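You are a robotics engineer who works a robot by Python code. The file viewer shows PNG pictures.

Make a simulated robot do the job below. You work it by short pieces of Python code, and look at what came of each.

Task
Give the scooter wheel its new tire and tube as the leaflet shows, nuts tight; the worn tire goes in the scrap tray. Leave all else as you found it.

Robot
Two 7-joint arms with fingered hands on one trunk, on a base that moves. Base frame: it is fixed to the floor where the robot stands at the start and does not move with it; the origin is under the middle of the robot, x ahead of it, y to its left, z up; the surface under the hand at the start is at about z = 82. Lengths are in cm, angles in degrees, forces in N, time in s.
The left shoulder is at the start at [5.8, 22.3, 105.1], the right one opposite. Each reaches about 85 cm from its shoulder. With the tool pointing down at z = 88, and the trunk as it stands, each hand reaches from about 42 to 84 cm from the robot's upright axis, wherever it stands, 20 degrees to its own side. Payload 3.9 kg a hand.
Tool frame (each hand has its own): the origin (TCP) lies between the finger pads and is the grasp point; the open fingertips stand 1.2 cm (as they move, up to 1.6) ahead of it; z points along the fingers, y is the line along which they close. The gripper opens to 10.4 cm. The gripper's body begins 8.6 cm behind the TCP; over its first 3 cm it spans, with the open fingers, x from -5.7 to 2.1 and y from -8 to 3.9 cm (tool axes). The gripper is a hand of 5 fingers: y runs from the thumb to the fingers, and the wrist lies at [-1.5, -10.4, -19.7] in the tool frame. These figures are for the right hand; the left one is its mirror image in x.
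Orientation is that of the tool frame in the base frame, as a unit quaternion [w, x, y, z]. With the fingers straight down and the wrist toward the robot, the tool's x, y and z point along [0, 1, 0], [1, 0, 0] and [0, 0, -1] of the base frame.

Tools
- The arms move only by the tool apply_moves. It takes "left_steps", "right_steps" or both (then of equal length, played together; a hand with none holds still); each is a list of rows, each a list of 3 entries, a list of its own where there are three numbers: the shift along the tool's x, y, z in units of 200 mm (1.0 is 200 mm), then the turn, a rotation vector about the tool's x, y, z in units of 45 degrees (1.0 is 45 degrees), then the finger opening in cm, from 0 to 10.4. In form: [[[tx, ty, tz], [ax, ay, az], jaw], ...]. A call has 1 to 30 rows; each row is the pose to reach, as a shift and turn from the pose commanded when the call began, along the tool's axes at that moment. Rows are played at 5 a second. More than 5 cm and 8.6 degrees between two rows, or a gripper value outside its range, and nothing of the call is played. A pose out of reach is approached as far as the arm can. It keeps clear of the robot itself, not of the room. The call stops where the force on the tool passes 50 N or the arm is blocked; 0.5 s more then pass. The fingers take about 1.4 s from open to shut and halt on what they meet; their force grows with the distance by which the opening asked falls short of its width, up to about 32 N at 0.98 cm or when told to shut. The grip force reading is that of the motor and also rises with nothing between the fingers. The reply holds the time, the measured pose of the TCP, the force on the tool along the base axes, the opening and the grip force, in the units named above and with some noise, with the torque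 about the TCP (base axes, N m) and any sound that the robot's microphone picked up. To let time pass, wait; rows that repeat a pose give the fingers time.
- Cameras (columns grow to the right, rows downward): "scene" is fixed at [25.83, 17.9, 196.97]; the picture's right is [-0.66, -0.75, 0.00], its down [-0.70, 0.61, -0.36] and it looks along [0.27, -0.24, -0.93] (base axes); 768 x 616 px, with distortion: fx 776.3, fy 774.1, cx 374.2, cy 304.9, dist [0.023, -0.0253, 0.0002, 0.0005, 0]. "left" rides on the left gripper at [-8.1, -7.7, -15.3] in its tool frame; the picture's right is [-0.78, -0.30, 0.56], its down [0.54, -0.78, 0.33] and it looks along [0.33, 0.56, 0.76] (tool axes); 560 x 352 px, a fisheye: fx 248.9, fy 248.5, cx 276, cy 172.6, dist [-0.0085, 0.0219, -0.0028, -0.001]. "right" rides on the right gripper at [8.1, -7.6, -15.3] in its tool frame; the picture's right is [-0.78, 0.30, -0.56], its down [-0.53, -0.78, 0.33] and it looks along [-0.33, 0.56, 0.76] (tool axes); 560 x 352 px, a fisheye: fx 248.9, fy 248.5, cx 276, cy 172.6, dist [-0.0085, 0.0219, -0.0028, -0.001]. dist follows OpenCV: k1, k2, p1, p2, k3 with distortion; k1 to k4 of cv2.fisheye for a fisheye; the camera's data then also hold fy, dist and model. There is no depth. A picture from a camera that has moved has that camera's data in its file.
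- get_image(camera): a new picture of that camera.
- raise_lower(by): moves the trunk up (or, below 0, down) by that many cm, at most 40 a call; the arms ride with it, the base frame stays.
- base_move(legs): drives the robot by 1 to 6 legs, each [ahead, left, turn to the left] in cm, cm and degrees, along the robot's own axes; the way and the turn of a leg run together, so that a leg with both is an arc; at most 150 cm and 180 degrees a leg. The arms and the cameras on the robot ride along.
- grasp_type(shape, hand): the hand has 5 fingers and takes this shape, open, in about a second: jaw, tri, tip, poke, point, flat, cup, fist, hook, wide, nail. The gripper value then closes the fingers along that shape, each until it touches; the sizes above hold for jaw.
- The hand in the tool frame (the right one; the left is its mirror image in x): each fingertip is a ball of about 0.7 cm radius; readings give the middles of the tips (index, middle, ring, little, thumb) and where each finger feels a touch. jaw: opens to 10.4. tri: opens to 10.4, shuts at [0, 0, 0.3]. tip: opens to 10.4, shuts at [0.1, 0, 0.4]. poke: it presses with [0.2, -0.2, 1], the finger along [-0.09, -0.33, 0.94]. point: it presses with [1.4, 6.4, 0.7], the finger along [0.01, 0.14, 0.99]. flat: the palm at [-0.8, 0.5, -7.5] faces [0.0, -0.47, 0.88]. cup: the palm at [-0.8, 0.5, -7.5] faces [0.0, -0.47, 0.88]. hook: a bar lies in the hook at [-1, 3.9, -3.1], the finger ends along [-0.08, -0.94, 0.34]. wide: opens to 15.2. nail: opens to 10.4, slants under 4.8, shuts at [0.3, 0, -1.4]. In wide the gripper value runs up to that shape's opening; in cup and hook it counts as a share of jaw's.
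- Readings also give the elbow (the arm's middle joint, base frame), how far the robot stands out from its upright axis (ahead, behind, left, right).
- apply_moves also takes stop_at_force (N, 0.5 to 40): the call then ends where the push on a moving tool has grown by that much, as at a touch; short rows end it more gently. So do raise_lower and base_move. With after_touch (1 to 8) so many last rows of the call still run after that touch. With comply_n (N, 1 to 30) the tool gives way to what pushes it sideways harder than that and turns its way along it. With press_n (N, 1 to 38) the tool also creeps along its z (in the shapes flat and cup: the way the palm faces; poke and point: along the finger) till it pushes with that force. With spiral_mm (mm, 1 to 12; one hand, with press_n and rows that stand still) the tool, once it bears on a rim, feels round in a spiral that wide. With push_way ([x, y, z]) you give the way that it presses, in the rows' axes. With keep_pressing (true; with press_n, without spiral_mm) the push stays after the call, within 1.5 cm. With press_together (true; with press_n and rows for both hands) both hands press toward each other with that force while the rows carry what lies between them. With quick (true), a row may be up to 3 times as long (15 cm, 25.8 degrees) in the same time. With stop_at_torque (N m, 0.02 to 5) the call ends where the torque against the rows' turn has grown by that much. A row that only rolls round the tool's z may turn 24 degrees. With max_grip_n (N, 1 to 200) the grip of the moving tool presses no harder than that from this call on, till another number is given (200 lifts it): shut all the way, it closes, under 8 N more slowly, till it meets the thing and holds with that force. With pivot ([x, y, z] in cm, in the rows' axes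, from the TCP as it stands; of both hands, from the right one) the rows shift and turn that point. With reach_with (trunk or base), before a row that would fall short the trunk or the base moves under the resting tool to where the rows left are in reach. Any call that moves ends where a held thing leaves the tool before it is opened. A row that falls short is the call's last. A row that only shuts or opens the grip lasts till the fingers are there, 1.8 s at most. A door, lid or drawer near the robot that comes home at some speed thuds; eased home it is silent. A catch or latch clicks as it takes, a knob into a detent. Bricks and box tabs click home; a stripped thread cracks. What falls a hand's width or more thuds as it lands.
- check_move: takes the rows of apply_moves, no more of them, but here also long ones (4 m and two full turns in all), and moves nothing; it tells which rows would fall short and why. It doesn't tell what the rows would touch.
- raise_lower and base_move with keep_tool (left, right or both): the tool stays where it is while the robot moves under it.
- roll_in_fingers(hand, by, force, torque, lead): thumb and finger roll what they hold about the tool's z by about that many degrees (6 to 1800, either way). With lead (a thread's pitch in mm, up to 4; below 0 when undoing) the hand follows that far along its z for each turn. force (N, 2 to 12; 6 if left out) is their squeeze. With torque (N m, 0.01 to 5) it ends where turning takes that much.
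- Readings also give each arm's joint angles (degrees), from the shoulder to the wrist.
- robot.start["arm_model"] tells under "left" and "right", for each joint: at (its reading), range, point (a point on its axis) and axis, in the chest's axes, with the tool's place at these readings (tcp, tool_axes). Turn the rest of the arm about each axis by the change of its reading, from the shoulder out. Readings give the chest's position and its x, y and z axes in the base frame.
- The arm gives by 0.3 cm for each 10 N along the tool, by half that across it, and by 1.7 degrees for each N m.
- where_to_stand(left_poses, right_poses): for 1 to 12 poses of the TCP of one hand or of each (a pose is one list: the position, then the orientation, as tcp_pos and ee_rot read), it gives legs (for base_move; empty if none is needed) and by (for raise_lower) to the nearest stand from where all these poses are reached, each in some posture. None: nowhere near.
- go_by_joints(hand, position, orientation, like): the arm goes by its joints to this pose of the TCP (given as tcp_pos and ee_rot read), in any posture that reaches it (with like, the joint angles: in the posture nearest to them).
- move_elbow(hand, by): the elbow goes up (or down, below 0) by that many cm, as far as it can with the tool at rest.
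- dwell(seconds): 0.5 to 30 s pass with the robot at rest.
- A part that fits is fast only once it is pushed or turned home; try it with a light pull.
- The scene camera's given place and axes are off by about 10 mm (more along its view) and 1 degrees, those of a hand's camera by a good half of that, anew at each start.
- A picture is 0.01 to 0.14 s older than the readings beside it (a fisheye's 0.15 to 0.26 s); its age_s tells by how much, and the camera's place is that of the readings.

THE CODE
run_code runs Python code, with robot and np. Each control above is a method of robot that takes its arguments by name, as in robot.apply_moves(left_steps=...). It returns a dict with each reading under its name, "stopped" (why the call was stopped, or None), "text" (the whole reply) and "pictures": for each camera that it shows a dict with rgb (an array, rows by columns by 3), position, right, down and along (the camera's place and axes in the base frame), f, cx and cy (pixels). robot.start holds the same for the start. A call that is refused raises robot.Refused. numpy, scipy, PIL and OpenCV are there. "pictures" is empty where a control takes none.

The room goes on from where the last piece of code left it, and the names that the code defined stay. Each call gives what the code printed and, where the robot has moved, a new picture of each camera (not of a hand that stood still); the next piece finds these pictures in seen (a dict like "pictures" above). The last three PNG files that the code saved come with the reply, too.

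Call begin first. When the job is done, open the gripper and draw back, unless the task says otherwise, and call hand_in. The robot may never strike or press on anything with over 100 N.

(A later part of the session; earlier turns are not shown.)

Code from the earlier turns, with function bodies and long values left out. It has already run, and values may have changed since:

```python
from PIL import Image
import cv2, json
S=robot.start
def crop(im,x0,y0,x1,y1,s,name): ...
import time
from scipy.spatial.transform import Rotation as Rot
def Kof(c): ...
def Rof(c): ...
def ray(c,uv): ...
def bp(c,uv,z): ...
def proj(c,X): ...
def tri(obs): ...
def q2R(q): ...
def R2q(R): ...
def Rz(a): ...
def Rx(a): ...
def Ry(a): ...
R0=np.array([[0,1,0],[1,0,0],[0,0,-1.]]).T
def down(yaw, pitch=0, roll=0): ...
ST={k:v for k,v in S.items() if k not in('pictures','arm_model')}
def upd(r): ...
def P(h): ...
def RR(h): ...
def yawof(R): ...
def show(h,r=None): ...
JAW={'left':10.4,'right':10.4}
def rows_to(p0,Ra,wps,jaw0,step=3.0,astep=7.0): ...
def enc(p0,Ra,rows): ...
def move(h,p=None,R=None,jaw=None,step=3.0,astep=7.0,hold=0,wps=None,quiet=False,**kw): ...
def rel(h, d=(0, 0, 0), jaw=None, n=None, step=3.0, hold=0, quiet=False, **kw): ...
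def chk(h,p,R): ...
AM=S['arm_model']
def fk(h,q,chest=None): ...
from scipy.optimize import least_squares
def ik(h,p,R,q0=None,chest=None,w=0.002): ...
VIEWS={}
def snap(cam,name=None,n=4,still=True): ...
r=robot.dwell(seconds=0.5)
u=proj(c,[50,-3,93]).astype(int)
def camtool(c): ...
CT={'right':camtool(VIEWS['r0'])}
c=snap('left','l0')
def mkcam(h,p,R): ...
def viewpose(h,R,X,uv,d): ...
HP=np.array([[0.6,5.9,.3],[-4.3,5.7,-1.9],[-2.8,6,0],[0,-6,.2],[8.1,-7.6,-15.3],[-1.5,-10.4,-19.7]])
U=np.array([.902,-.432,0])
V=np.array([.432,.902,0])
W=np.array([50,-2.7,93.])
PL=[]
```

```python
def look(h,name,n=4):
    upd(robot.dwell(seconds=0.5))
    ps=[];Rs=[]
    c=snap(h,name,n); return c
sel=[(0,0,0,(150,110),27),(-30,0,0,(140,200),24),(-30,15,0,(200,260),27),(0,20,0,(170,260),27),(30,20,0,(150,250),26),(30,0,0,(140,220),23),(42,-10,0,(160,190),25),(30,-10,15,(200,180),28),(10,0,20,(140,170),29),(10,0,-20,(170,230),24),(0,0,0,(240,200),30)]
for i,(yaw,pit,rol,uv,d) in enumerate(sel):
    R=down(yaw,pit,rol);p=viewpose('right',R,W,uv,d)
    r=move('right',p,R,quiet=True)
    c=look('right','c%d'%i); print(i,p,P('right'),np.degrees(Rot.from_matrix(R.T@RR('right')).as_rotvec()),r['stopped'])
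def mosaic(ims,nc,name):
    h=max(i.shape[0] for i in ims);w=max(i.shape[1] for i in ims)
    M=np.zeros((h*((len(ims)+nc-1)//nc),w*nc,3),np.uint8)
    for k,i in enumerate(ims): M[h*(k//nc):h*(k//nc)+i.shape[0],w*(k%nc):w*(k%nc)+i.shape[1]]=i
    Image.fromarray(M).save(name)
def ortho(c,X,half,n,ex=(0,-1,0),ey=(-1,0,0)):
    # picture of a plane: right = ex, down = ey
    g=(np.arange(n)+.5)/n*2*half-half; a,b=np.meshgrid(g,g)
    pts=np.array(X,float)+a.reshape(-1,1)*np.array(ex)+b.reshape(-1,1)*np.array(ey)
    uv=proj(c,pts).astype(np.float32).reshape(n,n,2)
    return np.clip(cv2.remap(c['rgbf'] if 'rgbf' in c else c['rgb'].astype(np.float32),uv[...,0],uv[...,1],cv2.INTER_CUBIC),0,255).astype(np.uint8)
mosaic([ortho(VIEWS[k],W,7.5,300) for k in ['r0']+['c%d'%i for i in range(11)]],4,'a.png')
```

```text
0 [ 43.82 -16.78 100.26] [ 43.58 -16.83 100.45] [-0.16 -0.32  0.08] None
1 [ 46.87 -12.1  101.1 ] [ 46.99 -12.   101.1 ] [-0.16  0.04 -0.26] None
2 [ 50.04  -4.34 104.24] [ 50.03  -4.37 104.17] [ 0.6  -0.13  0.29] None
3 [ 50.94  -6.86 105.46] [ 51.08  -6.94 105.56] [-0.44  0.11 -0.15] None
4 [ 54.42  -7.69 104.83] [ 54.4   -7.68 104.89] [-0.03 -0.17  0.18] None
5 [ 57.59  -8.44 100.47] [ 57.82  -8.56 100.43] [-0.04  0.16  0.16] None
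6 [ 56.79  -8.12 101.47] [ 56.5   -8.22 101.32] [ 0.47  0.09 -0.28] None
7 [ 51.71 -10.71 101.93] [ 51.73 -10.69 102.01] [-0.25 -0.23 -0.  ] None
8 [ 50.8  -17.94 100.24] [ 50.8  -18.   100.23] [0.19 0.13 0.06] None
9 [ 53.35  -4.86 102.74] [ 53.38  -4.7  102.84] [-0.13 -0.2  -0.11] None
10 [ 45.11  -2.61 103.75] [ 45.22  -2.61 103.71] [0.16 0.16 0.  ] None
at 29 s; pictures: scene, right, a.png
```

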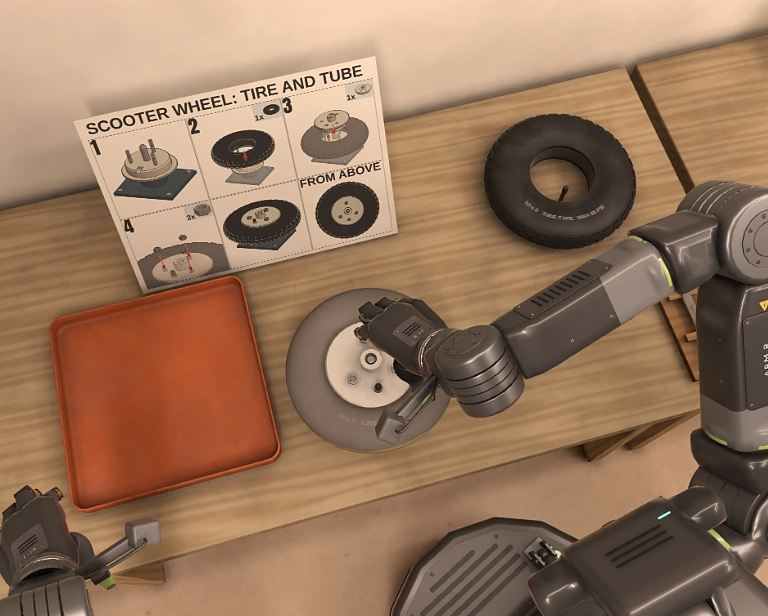

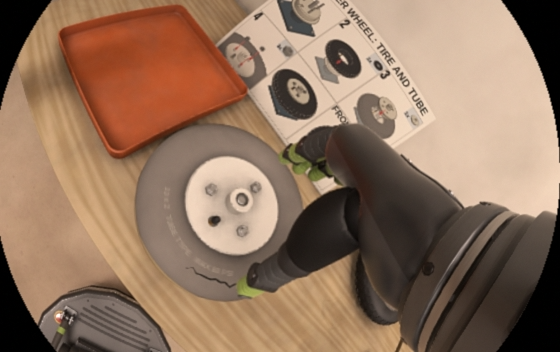

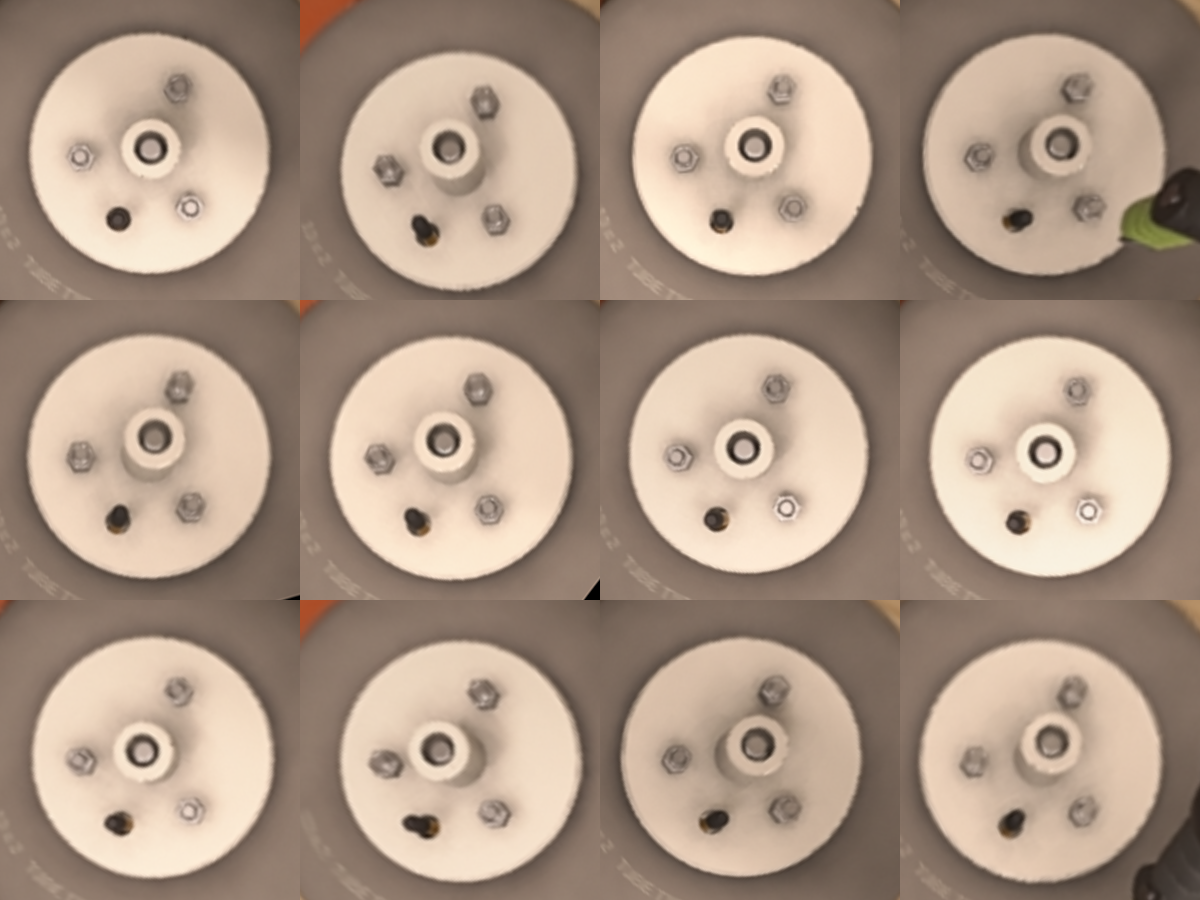

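```python
keys=['r0']+['c%d'%i for i in range(11)]
T=np.array([camtool(VIEWS[k])[0] for k in keys]);print(T.mean(0),T.std(0))
Ms=Rot.from_matrix([camtool(VIEWS[k])[1] for k in keys]);Mm=Ms.mean();print(np.degrees((Mm.inv()*Ms).as_rotvec()).std(0))
CT['right']=(T.mean(0),Mm.as_matrix())
print(repr(VIEWS['c1']['position'].tolist()),VIEWS['c1']['along'].tolist())
sift=cv2.SIFT_create(contrastThreshold=0.015)
def feats(c,s=2):
    g=cv2.cvtColor(c['rgb'],cv2.COLOR_RGB2GRAY);g=cv2.resize(g,None,fx=s,fy=s,interpolation=cv2.INTER_CUBIC)
    k,d=sift.detectAndCompute(g,None);return (np.array([x.pt for x in k])+.5)/s-.5-0.25/s,d
F={k:feats(VIEWS[k]) for k in keys}
def pairtri(ca,ua,cb,ub):
    da,db=ray(ca,ua),ray(cb,ub);Pa,Pb=ca['position'],cb['position'];w=Pb-Pa
    ab=(da*db).sum(1);wa=da@w;wb=db@w;den=np.maximum(1-ab**2,1e-9)
    s=(wa-ab*wb)/den;t=(ab*wa-wb)/den
    A=Pa+da*s[:,None];B=Pb+db*t[:,None]
    return (A+B)/2,np.linalg.norm(A-B,axis=1),s,t
def matchall(keys,F):
    MT=[]
    bf=cv2.BFMatcher()
    for i,a in enumerate(keys):
        for b in keys[i+1:]:
            m=[x for x,y in bf.knnMatch(F[a][1],F[b][1],k=2) if x.distance<0.7*y.distance]
            ua=np.array([F[a][0][x.queryIdx] for x in m]);ub=np.array([F[b][0][x.trainIdx] for x in m])
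            ok=np.linalg.norm(ua-ub,axis=1)>6
            if ok.sum()<3: continue
            ua,ub=ua[ok],ub[ok]
            X,e,s,t=pairtri(VIEWS[a],ua,VIEWS[b],ub)
            ok=(e<0.03*s)&(s>15)&(t>15)&(s<70)&(X[:,2]>78)
            if ok.sum()>2: MT.append((a,b,ua[ok],ub[ok]))
    return MT
MT=matchall(keys,F);print(sum(len(m[2]) for m in MT))
def corr(c,x):
    c=dict(c);M=Rof(c);M2=M@Rot.from_rotvec(x[3:6],degrees=True).as_matrix()
    c['position']=c['position']+M@x[:3];c['right'],c['down'],c['along']=M2.T;return c
def res(x,keys,MT):
    C={k:corr(corr(VIEWS[k],x[:6]),x[6+6*i:12+6*i]) for i,k in enumerate(keys)};o=[]
    for a,b,ua,ub in MT:
        da,db=ray(C[a],ua),ray(C[b],ub);w=C[b]['position']-C[a]['position']
        na=np.cross(w,da);nb=np.cross(w,db);e=(na*db).sum(1)
        o.append(e/np.sqrt((na**2).sum(1)+(nb**2).sum(1))*249/0.4)
    o=np.concatenate(o);o=np.sign(o)*np.sqrt(np.log1p(o**2))*0.7
    return np.r_[o,x[:6]/np.array([.6]*3+[.7]*3),(x[6:].reshape(-1,6)/np.array([.04]*3+[.08]*3)).ravel()]
t0=time.time()
s=least_squares(res,np.zeros(6+6*len(keys)),args=(keys,MT),max_nfev=25)
print(s.x[:6],np.sqrt(np.diag(np.linalg.inv(s.jac.T@s.jac)))[:6],time.time()-t0);print(s.x[6:].reshape(-1,6));print(np.median(np.abs(s.fun)))
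BA=s.x.copy()
```

```text
[  8.22  -7.61 -15.22] [0.07 0.07 0.07]
[0.08 0.07 0.07]
[44.44, -1.17, 116.31] [0.3172, -0.5667, -0.7604]
12421
[ 0.33  0.41 -0.68  0.38 -0.03  0.62] [0.05 0.04 0.07 0.06 0.07 0.08] 20.983386039733887
[[ 0.03 -0.01 -0.02  0.03  0.03  0.02]
 [ 0.07 -0.09  0.01  0.07 -0.1   0.01]
 [ 0.03  0.02 -0.03 -0.01 -0.    0.01]
 [-0.01 -0.01  0.    0.06  0.06  0.04]
 [-0.06 -0.03 -0.05 -0.06  0.   -0.05]
 [-0.04 -0.03  0.03 -0.08 -0.01  0.04]
 [ 0.03  0.09 -0.04  0.01 -0.01 -0.02]
 [-0.03  0.03  0.04  0.   -0.02 -0.  ]
 [-0.04  0.02 -0.   -0.03 -0.06  0.  ]
 [ 0.04 -0.    0.08  0.1   0.03 -0.05]
 [ 0.   -0.03 -0.01 -0.01  0.04 -0.02]
 [-0.01  0.05 -0.01 -0.06  0.04  0.03]]
0.17156277951438145
at 29 s; pictures: none, as the robot has not moved
```

```python
A=[];B=[];C=[];D=[]
for i in range(6):
    upd(robot.dwell(seconds=0.5));c=robot.get_image(camera='right')['pictures']['right']
    A.append(P('right'));B.append(c['position']);C.append(np.degrees(Rot.from_matrix(RR('right')@down(0).T).as_rotvec()));D.append(np.degrees(Rot.from_matrix(Rof(c)@(down(0)@CT['right'][1]).T).as_rotvec()))
print(np.c_[A,B,C,D])
CAL={'right':BA[:6].copy(),'left':np.zeros(6),'scene':np.zeros(6)}
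CV={k:corr(corr(VIEWS[k],BA[:6]),BA[6+6*i:12+6*i]) for i,k in enumerate(keys)}
from scipy.ndimage import map_coordinates, gaussian_filter1d
def gray(c): return c['rgbf'].mean(2) if 'rgbf' in c else c['rgb'].astype(float).mean(2)
def circ_edge(c,X,r,dr,sign,n=72,g=None,minc=15):
    g=gray(c) if g is None else g
    th=np.arange(n)*2*np.pi/n; rr=np.linspace(r-dr,r+dr,41);out=[]
    for t in th:
        e=np.array([np.cos(t),np.sin(t),0]);uv=proj(c,np.array(X)+rr[:,None]*e)
        v=map_coordinates(g,[uv[:,1],uv[:,0]],order=3,mode='nearest',prefilter=False);d=sign*np.gradient(gaussian_filter1d(v,1.0))
        k=np.argmax(d)
        if 1<k<39 and np.ptp(v)>minc:
            o=0.5*(d[k-1]-d[k+1])/(d[k-1]-2*d[k]+d[k+1]);out.append(proj(c,np.array(X)+(rr[k]+o*(rr[1]-rr[0]))*e))
    return np.array(out)
def fitcirc(obs,x0,fixz=False):
    def f(x):
        z=x0[2] if fixz else x[2]
        return np.concatenate([np.linalg.norm(bp(c,e,z)[:,:2]-x[:2],axis=1)-x[3] for c,e in obs if len(e)])
    s=least_squares(f,x0,loss='cauchy',f_scale=0.03);return s.x,np.median(np.abs(s.fun))
x=np.array([50,-2.7,93,0.85])
for it in range(3):
    x,e=fitcirc([(c,circ_edge(c,x[:3],x[3],0.45 if it==0 else 0.25,1,36)) for c in CV.values()],x);print('hub hole',x,e)
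HUB=x.copy()
y=np.array([x[0],x[1],x[2]-2,6.2])
for it in range(3):
    y,e=fitcirc([(c,circ_edge(c,y[:3],y[3],0.6 if it==0 else 0.3,-1)) for c in CV.values()],y);print('rim',y,e)
RIM=y.copy()
mosaic([ortho(CV[k],RIM[:3]+[0,0,0.6],5,330) for k in keys],4,'a.png')
```

```text
[[ 45.24  -2.61 103.69  37.73   5.5  118.87   0.16   0.16   0.     0.18   0.15   0.04]
 [ 45.24  -2.61 103.7   37.72   5.5  118.87   0.16   0.16   0.     0.17   0.15   0.04]
 [ 45.24  -2.61 103.7   37.72   5.5  118.87   0.16   0.16   0.     0.17   0.14   0.04]
 [ 45.24  -2.61 103.7   37.72   5.5  118.87   0.16   0.16   0.     0.17   0.14   0.04]
 [ 45.24  -2.62 103.7   37.73   5.5  118.87   0.16   0.16   0.     0.17   0.14   0.04]
 [ 45.24  -2.62 103.7   37.72   5.5  118.87   0.16   0.16   0.     0.17   0.14   0.04]]
hub hole [49.69 -2.79 94.01  0.83] 0.01401846388202943
hub hole [49.68 -2.8  94.08  0.82] 0.010140173637970151
hub hole [49.68 -2.8  94.08  0.82] 0.009896161957503702
rim [49.64 -2.79 92.11  6.37] 0.01877465465996586
rim [49.64 -2.79 92.11  6.37] 0.01844801727863432
rim [49.64 -2.79 92.11  6.37] 0.018465829244403764
at 32 s; pictures: scene, a.png
```

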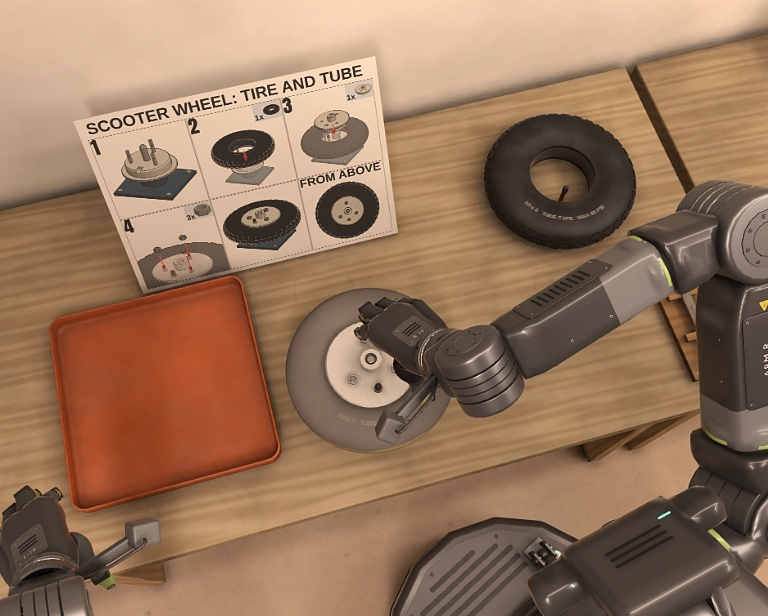

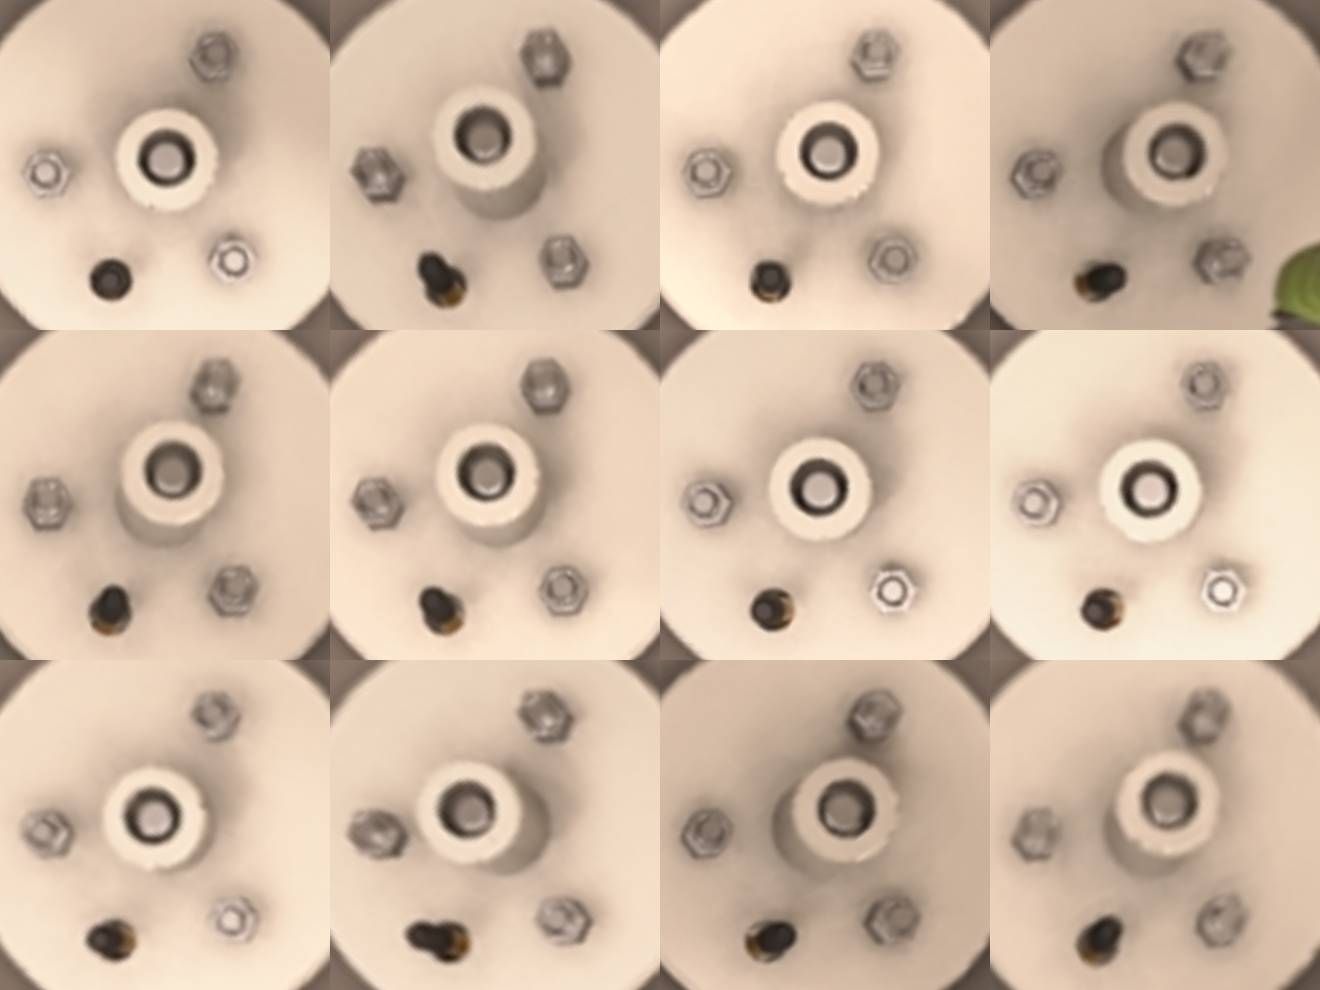

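```python
WC=np.array([49.66,-2.795])
def pol(r,a,z=None,c=None):
    c=WC if c is None else np.array(c)[:2]
    p=c+r*np.array([np.cos(np.radians(a)),np.sin(np.radians(a))]);return p if z is None else np.r_[p,z]
N0=[]
for (px,py) in [(213,56),(47,173),(233,261),(111,280)]:
    d=np.array([-(py-165),-(px-165)])/33.;print(np.linalg.norm(d),np.degrees(np.arctan2(d[1],d[0])));N0.append(RIM[:2]+d)
ims=[]
for n in N0[:3]:
    for z in (92.3,92.6,92.9,93.2,93.5):
        m=np.mean([ortho(CV[k],[n[0],n[1],z],1.25,250).astype(float) for k in keys],0)
        m=np.clip((m-m.min())/(m.max()-m.min())*255,0,255).astype(np.uint8);m[125,:]//=2;m[:,125]//=2;ims.append(m)
mosaic(ims,5,'a.png')
WRC=np.array([24.8,-46.4,85])
for yaw,pit,rol,uv,d in [(-60,0,0,(150,200),27),(-30,0,0,(150,200),27),(-90,0,0,(150,200),27),(0,0,0,(150,200),27),(-60,20,0,(150,250),27),(-115,0,0,(150,200),27)]:
    R=down(yaw,pit,rol);p=viewpose('right',R,WRC,uv,d);pts=p+HP@R.T
    q,e=ik('right',p,R);print(yaw,p,q,e)
```

```text
3.6091150801928302 -23.767107704581566
3.5839659253266714 93.87852450284771
3.564955435115816 -144.6887865603668
3.849916221525347 154.84688286152561
-60 [ 17.35 -51.46  95.86] [ 129.87  130.21  -72.98  142.53 -107.38  114.   -124.37] 0.0015069649929113202
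-30 [ 20.88 -54.51  95.86] [ 136.69  129.58  -79.08  128.83 -100.89  101.81 -159.16] 0.0017472422106253073
-90 [ 15.81 -47.06  95.86] [ 169.     57.17 -146.    143.    -68.8   114.    -23.72] 15.474958899527454
0 [ 25.46 -55.39  95.86] [ 119.52  121.52  -76.56  121.38  -90.01   87.26 -171.  ] 4.4467580330420375
-60 [ 19.62 -50.39  97.68] [ 121.05  129.2   -66.84  143.   -111.23  103.11 -122.68] 4.586535244050162
-115 [ 16.38 -43.2   95.86] [ 168.41   56.28 -146.    143.    -57.74  114.      2.94] 10.920216105978588
at 32 s; pictures: a.png
```

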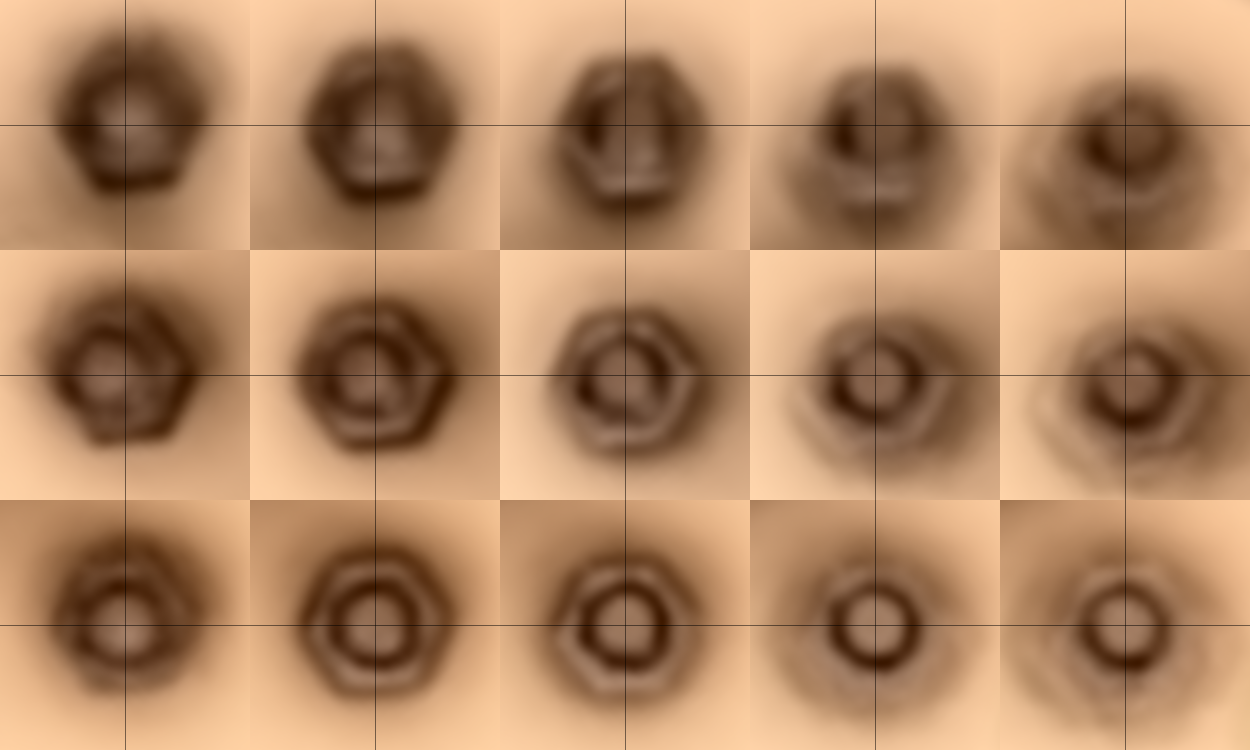

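```python
NA={'A':-24.8,'B':95.2,'C':-144.8}
NP={k:pol(3.6,a) for k,a in NA.items()};print(NP,N0)
qf=np.array([95,30,-55,105,60,-95,30.]);qn=np.array([95,30,-55,105,-120,95,-150.])
for yaw in (65,):
    for q0 in(qf,qn): print('wrench',ik('right',np.array([26,-47,85.5]),down(yaw),q0))
for k,hs in dict(A=(-120,-90,-60,-30,0),B=(-30,0,20,40,60),C=(-140,-110,-80,-50,-20)).items():
    for hd in hs:
        p=pol(10,hd,93,NP[k]);R=down(hd+90)
        a,e=ik('right',p,R,qf);b,e2=ik('right',p,R,qn);print(k,hd,a.round(),round(e,1),b.round(),round(e2,1))
```

```text
{'A': array([52.93, -4.31]), 'B': array([49.33,  0.79]), 'C': array([46.72, -4.87])} [array([52.94, -4.24]), array([49.4 ,  0.79]), array([46.73, -4.85]), array([46.16, -1.15])]
wrench (array([114.8 , 116.83, -98.39, 110.91, 120.42, -84.5 , -70.11]), 0.002456817512523708)
wrench (array([   3.64,  140.2 ,  -56.51,  110.93, -163.  ,  -55.73, -138.38]), 0.0033395921940074526)
A -120 [ 102.   34.  -78.  119.   62. -114.  105.] 0.0 [ 102.   34.  -78.  119. -118.  114.  -75.] 0.0
A -90 [  83.   37.  -55.  113.   52. -102.   59.] 0.0 [  83.   37.  -55.  113. -128.  102. -121.] 0.0
A -60 [ 83.  36. -53.  97.  65. -84.  21.] 0.0 [  83.   36.  -53.   97. -115.   84. -159.] 0.0
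A -30 [ 85.  25. -48.  75.  78. -84. -19.] 0.0 [ 114.   36.  -99.   91.  -90.   51. -171.] 5.3
A 0 [ 91.   8. -44.  46.  83. -95. -56.] 0.0 [ 124.   10. -146.   50. -163.  -65.  -92.] 4.7
B -30 [ 84.  23. -51.  84.  76. -83.  -8.] 0.0 [ 109.   32.  -91.   93.  -90.   56. -171.] 3.0
B 0 [ 88.   8. -46.  58.  84. -92. -45.] 0.0 [ 131.   22. -124.  100.  -90.   22. -171.] 10.8
B 20 [  94.   -4.  -44.   38.   85. -100.  -69.] 0.0 [ 125.   -2. -146.   47. -163.  -72.  -97.] 3.3
B 40 [ 104.  -18.  -44.    8.   84. -107.  -97.] 0.3 [ 120.   -9. -146.   34. -163.  -87. -107.] 3.9
B 60 [ 105.  -22.  -53.    8.   90. -114. -111.] 1.3 [ 120.  -14. -146.   31. -163.  -96. -119.] 5.1
C -140 [ 121.   25.  -95.  127.   89. -114.  146.] 0.0 [121.  25. -94. 127. -91. 114. -34.] 0.0
C -110 [  99.   40.  -72.  131.   63. -114.  100.] 0.0 [  99.   40.  -72.  131. -117.  114.  -80.] 0.0
C -80 [ 82.  43. -53. 123.  59. -99.  55.] 0.0 [  82.   43.  -53.  123. -121.   99. -125.] 0.0
C -50 [ 81.  40. -50. 106.  71. -84.  17.] 0.0 [  81.   40.  -50.  106. -109.   84. -163.] 0.0
C -20 [ 82.  28. -46.  86.  83. -88. -20.] 0.0 [ 116.   40. -100.  103.  -90.   50. -171.] 6.2
at 32 s; pictures: none, as the robot has not moved
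```

```python
move('right',[45,-25,110],down(20))
print(ST['right_joint angles'])
q,e=ik('right',np.array([42,-36,108.]),down(50),qf);print(q,e)
try:
    r=upd(robot.go_by_joints(hand='right',position=[42,-36,108.],orientation=R2q(down(50)),like=[float(x) for x in q]));print(r['text'])
except robot.Refused as ex: print('refused',ex)
```

```text
right p [ 44.77 -25.09 109.9 ] yaw 19.8 z [ 0.  0. -1.] F [0.4 0.2 0.3] T [-0.03  0.03 -0.04] w 10.38 gf 0.0 stop: None
[144.3, 63.9, -96.1, 110.9, -77.3, 81.7, -149.6]
[  85.78   66.71  -24.8    97.88  104.77 -107.17  -13.32] 0.0012758452441471572
time: 40.9
left_tcp_pos: [52.04, 38.09, 106.16]
left_ee_rot: [-0.001, 0.707, 0.707, -0.001]
left_wrist_force: [0.3, 0.0, 0.2]
left_wrist_torque: [-0.01, 0.0, -0.04]
left_gripper_width: 10.4
left_gripper_force: 0.0
left_shape: jaw
left_fingertips: [[-0.61, 5.8, 0.32], [1.13, 5.91, 0.37], [2.75, 5.92, -0.05], [4.25, 5.72, -1.87], [0.04, -5.81, 0.21]]
left_joint angles: [99.2, 64.2, -49.7, 97.0, 75.4, -97.7, 26.3]
left_elbow: [21.52, 51.06, 106.55]
right_tcp_pos: [41.99, -35.95, 108.03]
right_ee_rot: [-0.003, 0.342, 0.94, 0.0]
right_wrist_force: [0.2, 0.0, 0.3]
right_wrist_torque: [-0.01, 0.01, 0.0]
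right_gripper_width: 10.38
right_gripper_force: 0.1
right_shape: jaw
right_fingertips: [[0.62, 5.86, 0.35], [-1.07, 5.86, 0.39], [-2.83, 5.95, 0.05], [-4.24, 5.74, -1.94], [0.08, -5.91, 0.26]]
right_joint angles: [92.2, 70.8, -35.3, 98.1, 108.6, -102.5, -14.6]
right_elbow: [17.59, -52.85, 105.3]
trunk travel left (down, up): [-17.5, 21.6]
robot x, y, heading: [0.11, -0.12, 0.1]
stands out: [59.6, 42.3, 58.5, 59.9]
chest position: [1.82, -0.1, 105.87]
chest axes: [[0.9862, 0.0, -0.1655], [0.0, 1.0, 0.0001], [0.1655, -0.0001, 0.9862]]
at 41 s; pictures: scene, right
```

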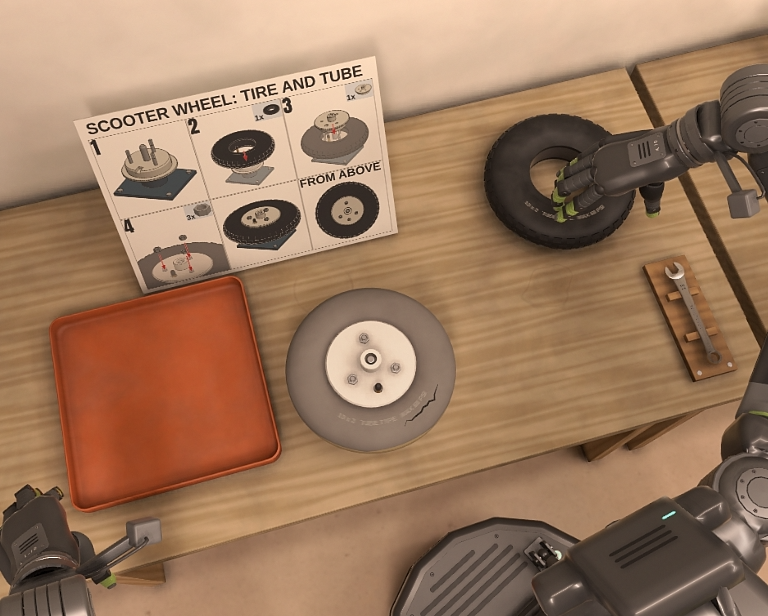

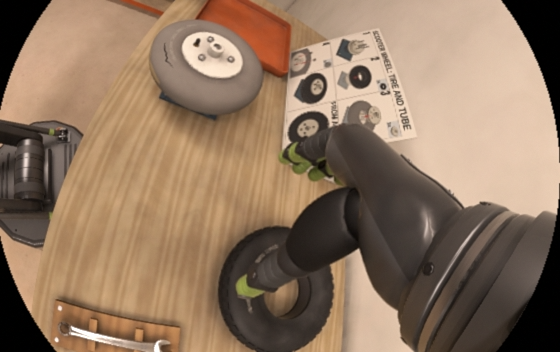

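```python
def cal(c): return corr(c,CAL[c['cam']])
VIEWS['s0']=snap('scene',n=6)
wk=[]
for i,(p,yaw,pit,rol) in enumerate([((33,-43,95),65,0,0),((29,-48,93),65,0,0),((27,-52,94),65,0,0),((30,-44,96),65,20,0),((24,-50,95),45,0,0),((28,-55,94),85,0,0)]):
    R=down(yaw,pit,rol);q,e=ik('right',np.array(p,float),R)
    print(i,q.round(),round(e,2),proj(mkcam('right',p,R),WRC).round())
    if e>0.3: continue
    r=move('right',p,R);CV['w%d'%i]=cal(look('right','w%d'%i));wk.append('w%d'%i)
mosaic([ortho(CV[k],WRC,11,400,ex=-V,ey=-U) for k in wk],3,'a.png')
```

```text
0 [ 88. 102. -63. 108. 128. -83. -56.] 0.0 [150. 264.]
right p [ 32.99 -42.96  94.93] yaw 64.9 z [ 0.01  0.   -1.  ] F [-0.1  0.3 -0.1] T [-0.01  0.    0.  ] w 10.38 gf 0.0 stop: None
1 [ 72. 113. -60. 104. 136. -80. -73.] 0.0 [194. 214.]
right p [ 29.09 -48.19  93.02] yaw 65.0 z [-0.01  0.   -1.  ] F [-0.6  0.4  0.5] T [-0.02  0.01  0.  ] w 10.38 gf 0.1 stop: None
2 [ 72. 115. -60.  97. 138. -86. -80.] 0.0 [211. 182.]
right p [ 27.   -51.94  94.08] yaw 64.9 z [ 0. -0. -1.] F [ 0.4 -0.9 -0.1] T [0.01 0.02 0.01] w 10.38 gf 0.1 stop: None
3 [ 78. 114. -68. 103. 155. -77. -81.] 0.0 [167. 288.]
right p [ 29.86 -43.94  95.95] yaw 65.1 z [ 0.14  0.31 -0.94] F [ 0.5 -0.8 -0.6] T [-0.04  0.01  0.  ] w 10.38 gf 0.1 stop: None
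4 [ 71. 129. -63. 110. 142. -71. -67.] 0.0 [222. 203.]
right p [ 24.05 -50.18  95.15] yaw 44.8 z [ 0.  0. -1.] F [-0.5 -0.7  0.2] T [ 0.02 -0.02 -0.01] w 10.38 gf 0.2 stop: None
5 [  70.  104.  -54.   83.  133. -104.  -96.] 0.0 [229. 155.]
right p [ 28.13 -55.09  93.96] yaw 84.8 z [-0. -0. -1.] F [-0.3  0.4  0.2] T [ 0.   -0.02  0.05] w 10.38 gf 0.0 stop: None
at 52 s; pictures: scene, right, a.png
```

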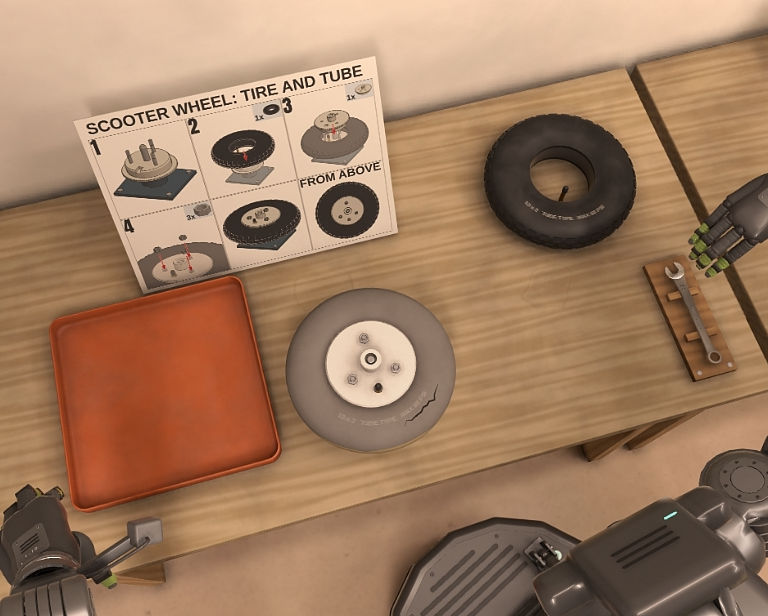

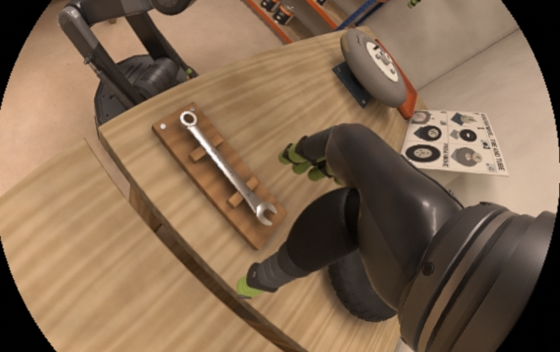

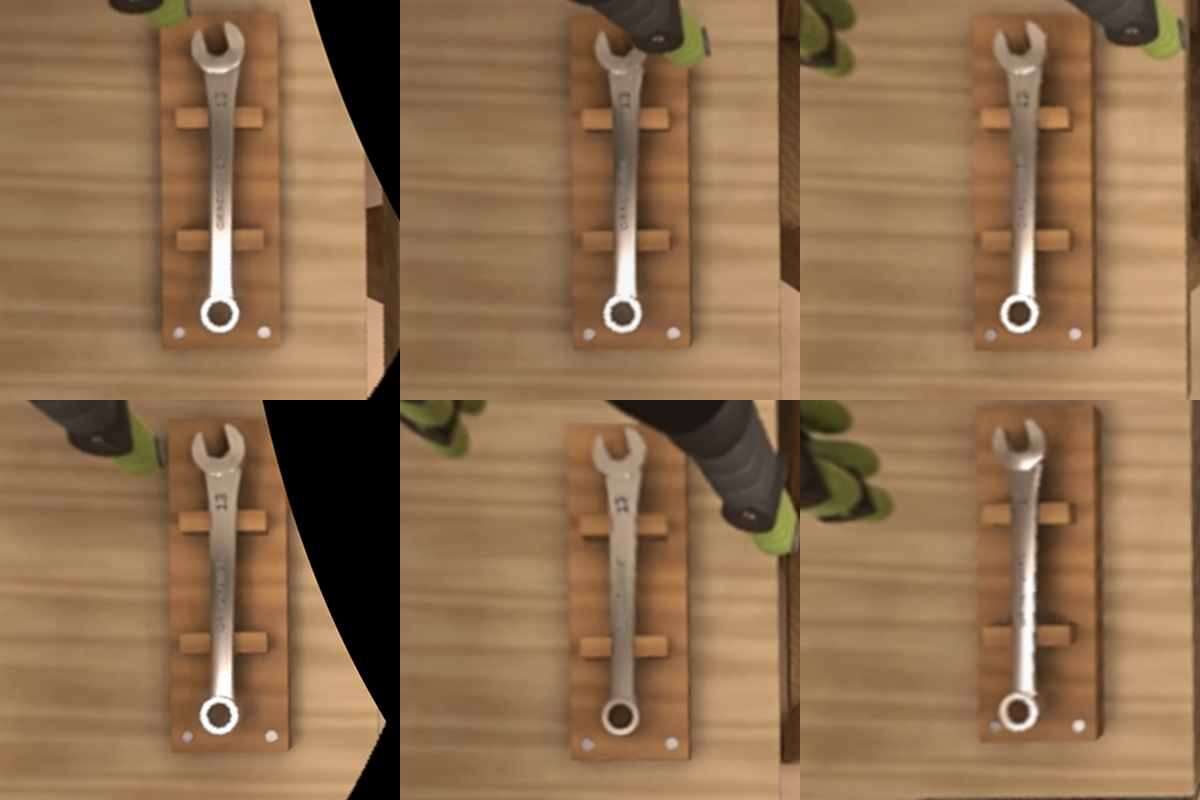

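```python
ims=[ortho(CV[k],WRC-1.1*V,9.5,950,ex=U,ey=-V)[330:620] for k in ('w0','w2','w4','w5')]
mosaic(ims,1,'a.png')
for k in wk: print(k,(CV[k]['position']-WRC)@U,(CV[k]['position']-WRC)@V,CV[k]['position'][2])
x=np.r_[(WRC-6.27*U-1.1*V)[:2],85,0.75]
for it in range(3):
    x,e=fitcirc([(CV[k],circ_edge(CV[k],x[:3],x[3],0.25,1,36)) for k in wk],x);print('ring hole',x,e)
y=x.copy();y[3]=1.05
for it in range(3):
    y,e=fitcirc([(CV[k],circ_edge(CV[k],y[:3],y[3],0.25,-1,36)) for k in wk],y);print('ring outer',y,e)
c=CV['w5'];u=proj(c,[49.66,-2.8,90]).astype(int);crop(c['rgb'],u[0]-60,max(0,u[1]-55),u[0]+60,u[1]+55,6,'b.png')
```

```text
w0 -1.9825290571292553 -1.812978973854381 110.5713568731544
w1 -2.979751514365801 -8.02344022839743 108.86192062889283
w2 -3.3824300327736534 -12.362806087449995 109.93239000115878
w3 -4.322384457831914 -8.735616604327449 108.0011011788898
w4 -9.318660110683734 -8.756639134559231 110.80056925450586
w5 2.2094462326811617 -16.59432347152505 109.6617984772266
ring hole [ 18.67 -44.68  85.01   0.67] 0.05610568386497217
ring hole [ 18.67 -44.68  85.     0.67] 0.05716382105707396
ring hole [ 18.67 -44.68  85.     0.67] 0.05707368921891326
ring outer [ 18.68 -44.66  84.99   1.03] 0.04231277009924039
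ring outer [ 18.67 -44.66  84.98   1.02] 0.04322134093377206
ring outer [ 18.67 -44.66  84.98   1.02] 0.04329232694073437
at 52 s; pictures: a.png, b.png
```

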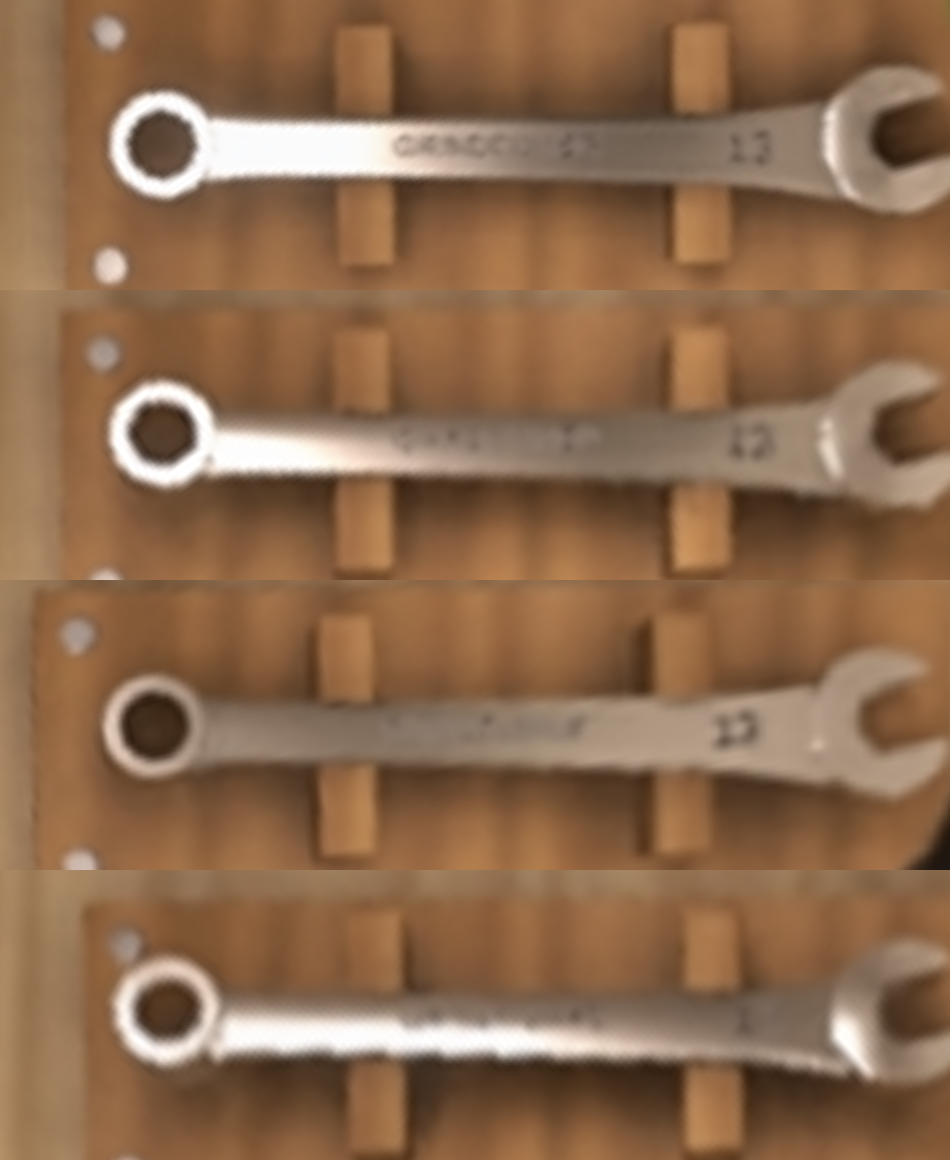

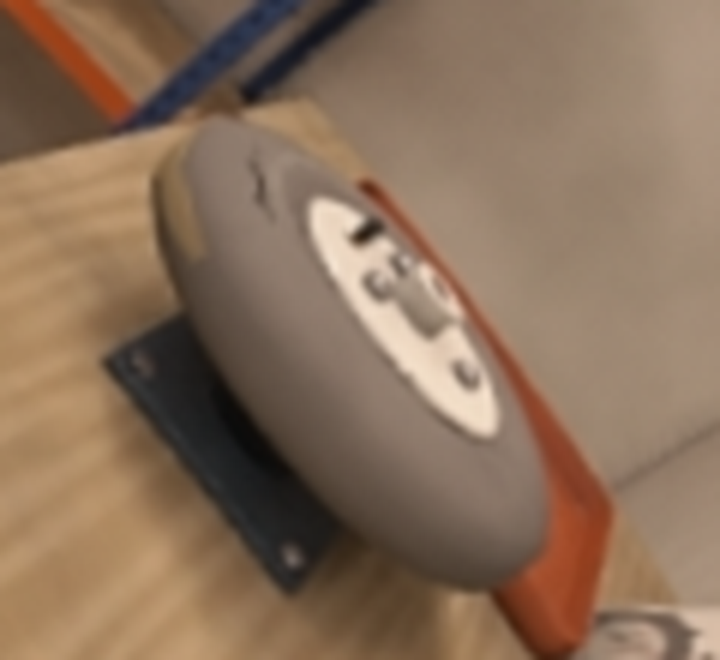

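```python
move('right',[29,-47,95],down(65))
def grip(h,w,n=2,**kw):
    JAW[h]=w
    return upd(robot.apply_moves(**{h+'_steps':[[[0,0,0],[0,0,0],float(w)]]*n},**kw))
TIPS={};ims=[]
for sh in('nail','tip','tri','jaw'):
    upd(robot.grasp_type(shape=sh,hand='right'))
    for w in(6,3.5,2.4,1.3):
        grip('right',w,3);TIPS[sh,w]=np.array(ST['right_fingertips']);print(sh,w,ST['right_gripper_width'],ST['right_fingertips'])
    c=cal(snap('right',n=2));im=cv2.resize(c['rgb'][110:290,200:380],None,fx=3,fy=3,interpolation=cv2.INTER_CUBIC)
    for t in TIPS[sh,w]:
        u=(proj(c,P('right')+RR('right')@t)-[200,110]+.5)*3;d=np.linalg.norm(P('right')+RR('right')@t-c['position']);cv2.circle(im,tuple(int(v) for v in u),int(0.7/d*249*3),(255,0,0),1)
    ims.append(im)
mosaic(ims,2,'a.png')
# phase of the ring's 12 points
for k in wk:
    c=CV[k];e=circ_edge(c,[18.67,-44.67,85],0.7,0.25,1,144);x,_=fitcirc([(c,e)],[18.67,-44.67,85,.7],True)
    p=bp(c,e,85)[:,:2]-x[:2];th=np.arctan2(p[:,1],p[:,0]);r=np.linalg.norm(p,axis=1)-x[3];z=np.mean(np.clip(r,-.08,.08)*np.exp(12j*th))*2
    print(k,x,abs(z).round(3),(np.degrees(np.angle(z))/12).round(1))
```

```text
right p [ 28.73 -46.58  94.82] yaw 65.4 z [ 0.  0. -1.] F [-0.3 -0.1 -0.2] T [-0.01  0.03 -0.04] w 10.39 gf 0.1 stop: None
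nail 6 5.96 [[-0.01, 3.64, -0.47], [-0.86, -0.41, -4.61], [-2.47, -0.7, -5.54], [-3.73, -0.84, -6.24], [0.02, -3.62, -0.58]]
nail 3.5 3.42 [[0.28, 2.41, -1.41], [-0.86, -0.41, -4.61], [-2.49, -0.63, -5.45], [-3.59, -0.89, -6.2], [0.13, -2.53, -1.5]]
nail 2.4 2.39 [[0.24, 1.87, -1.44], [-0.86, -0.41, -4.61], [-2.49, -0.63, -5.45], [-3.77, -0.81, -6.29], [0.24, -1.95, -1.45]]
nail 1.3 1.18 [[0.41, 1.32, -1.36], [-0.86, -0.41, -4.61], [-2.49, -0.63, -5.45], [-3.54, -0.81, -6.24], [0.32, -1.44, -1.6]]
tip 6 5.91 [[0.0, 3.7, 0.39], [-0.86, -0.41, -4.61], [-2.49, -0.63, -5.45], [-3.74, -0.81, -6.15], [-0.04, -3.89, 0.3]]
tip 3.5 3.52 [[-0.03, 2.41, 0.4], [-0.86, -0.41, -4.61], [-2.49, -0.63, -5.45], [-3.61, -0.79, -6.17], [-0.06, -2.56, 0.26]]
tip 2.4 2.33 [[0.09, 1.76, 0.36], [-0.86, -0.41, -4.61], [-2.49, -0.63, -5.45], [-3.63, -0.79, -6.13], [-0.02, -2.0, 0.32]]
tip 1.3 1.37 [[0.0, 1.31, 0.41], [-0.86, -0.41, -4.61], [-2.49, -0.63, -5.45], [-3.63, -0.79, -6.13], [0.01, -1.44, 0.28]]
tri 6 5.98 [[0.81, 3.7, 0.42], [-0.87, 3.65, 0.34], [-2.49, -0.63, -5.45], [-3.63, -0.79, -6.13], [-0.02, -3.89, 0.25]]
tri 3.5 3.43 [[0.77, 2.51, 0.32], [-0.87, 2.43, 0.41], [-2.49, -0.63, -5.45], [-3.75, -0.79, -6.14], [-0.01, -2.59, 0.39]]
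tri 2.4 2.36 [[0.78, 1.91, 0.45], [-0.83, 1.89, 0.44], [-2.36, -0.73, -5.53], [-3.59, -0.78, -6.2], [0.01, -1.97, 0.28]]
tri 1.3 1.26 [[0.79, 1.28, 0.33], [-0.87, 1.4, 0.35], [-2.36, -0.73, -5.53], [-3.59, -0.78, -6.2], [0.02, -1.52, 0.31]]
jaw 6 6.07 [[0.62, 3.77, 0.38], [-1.12, 3.75, 0.44], [-2.73, 3.8, -0.02], [-4.2, 3.71, -1.08], [-0.01, -3.75, 0.29]]
jaw 3.5 3.48 [[0.66, 2.5, 0.43], [-1.08, 2.53, 0.49], [-2.67, 2.57, 0.08], [-4.31, 2.72, -1.22], [0.04, -2.5, 0.25]]
jaw 2.4 2.15 [[0.56, 1.82, 0.41], [-1.18, 1.93, 0.41], [-2.68, 2.02, 0.01], [-4.22, 2.08, -1.26], [0.0, -1.97, 0.28]]
jaw 1.3 1.33 [[0.58, 1.34, 0.41], [-1.15, 1.48, 0.37], [-2.64, 1.43, -0.01], [-4.29, 1.57, -1.15], [-0.05, -1.49, 0.38]]
w0 [ 18.68 -44.69  85.05   0.68] 0.007 6.7
w1 [ 18.61 -44.82  85.09   0.67] 0.007 5.5
w2 [ 18.71 -44.65  85.     0.66] 0.0 -0.5
w3 [ 18.63 -44.61  85.     0.67] 0.006 5.9
w4 [ 18.53 -44.65  85.     0.69] 0.002 3.4
w5 [ 18.82 -44.64  85.02   0.65] 0.001 11.2
at 80 s; pictures: scene, right, a.png
```

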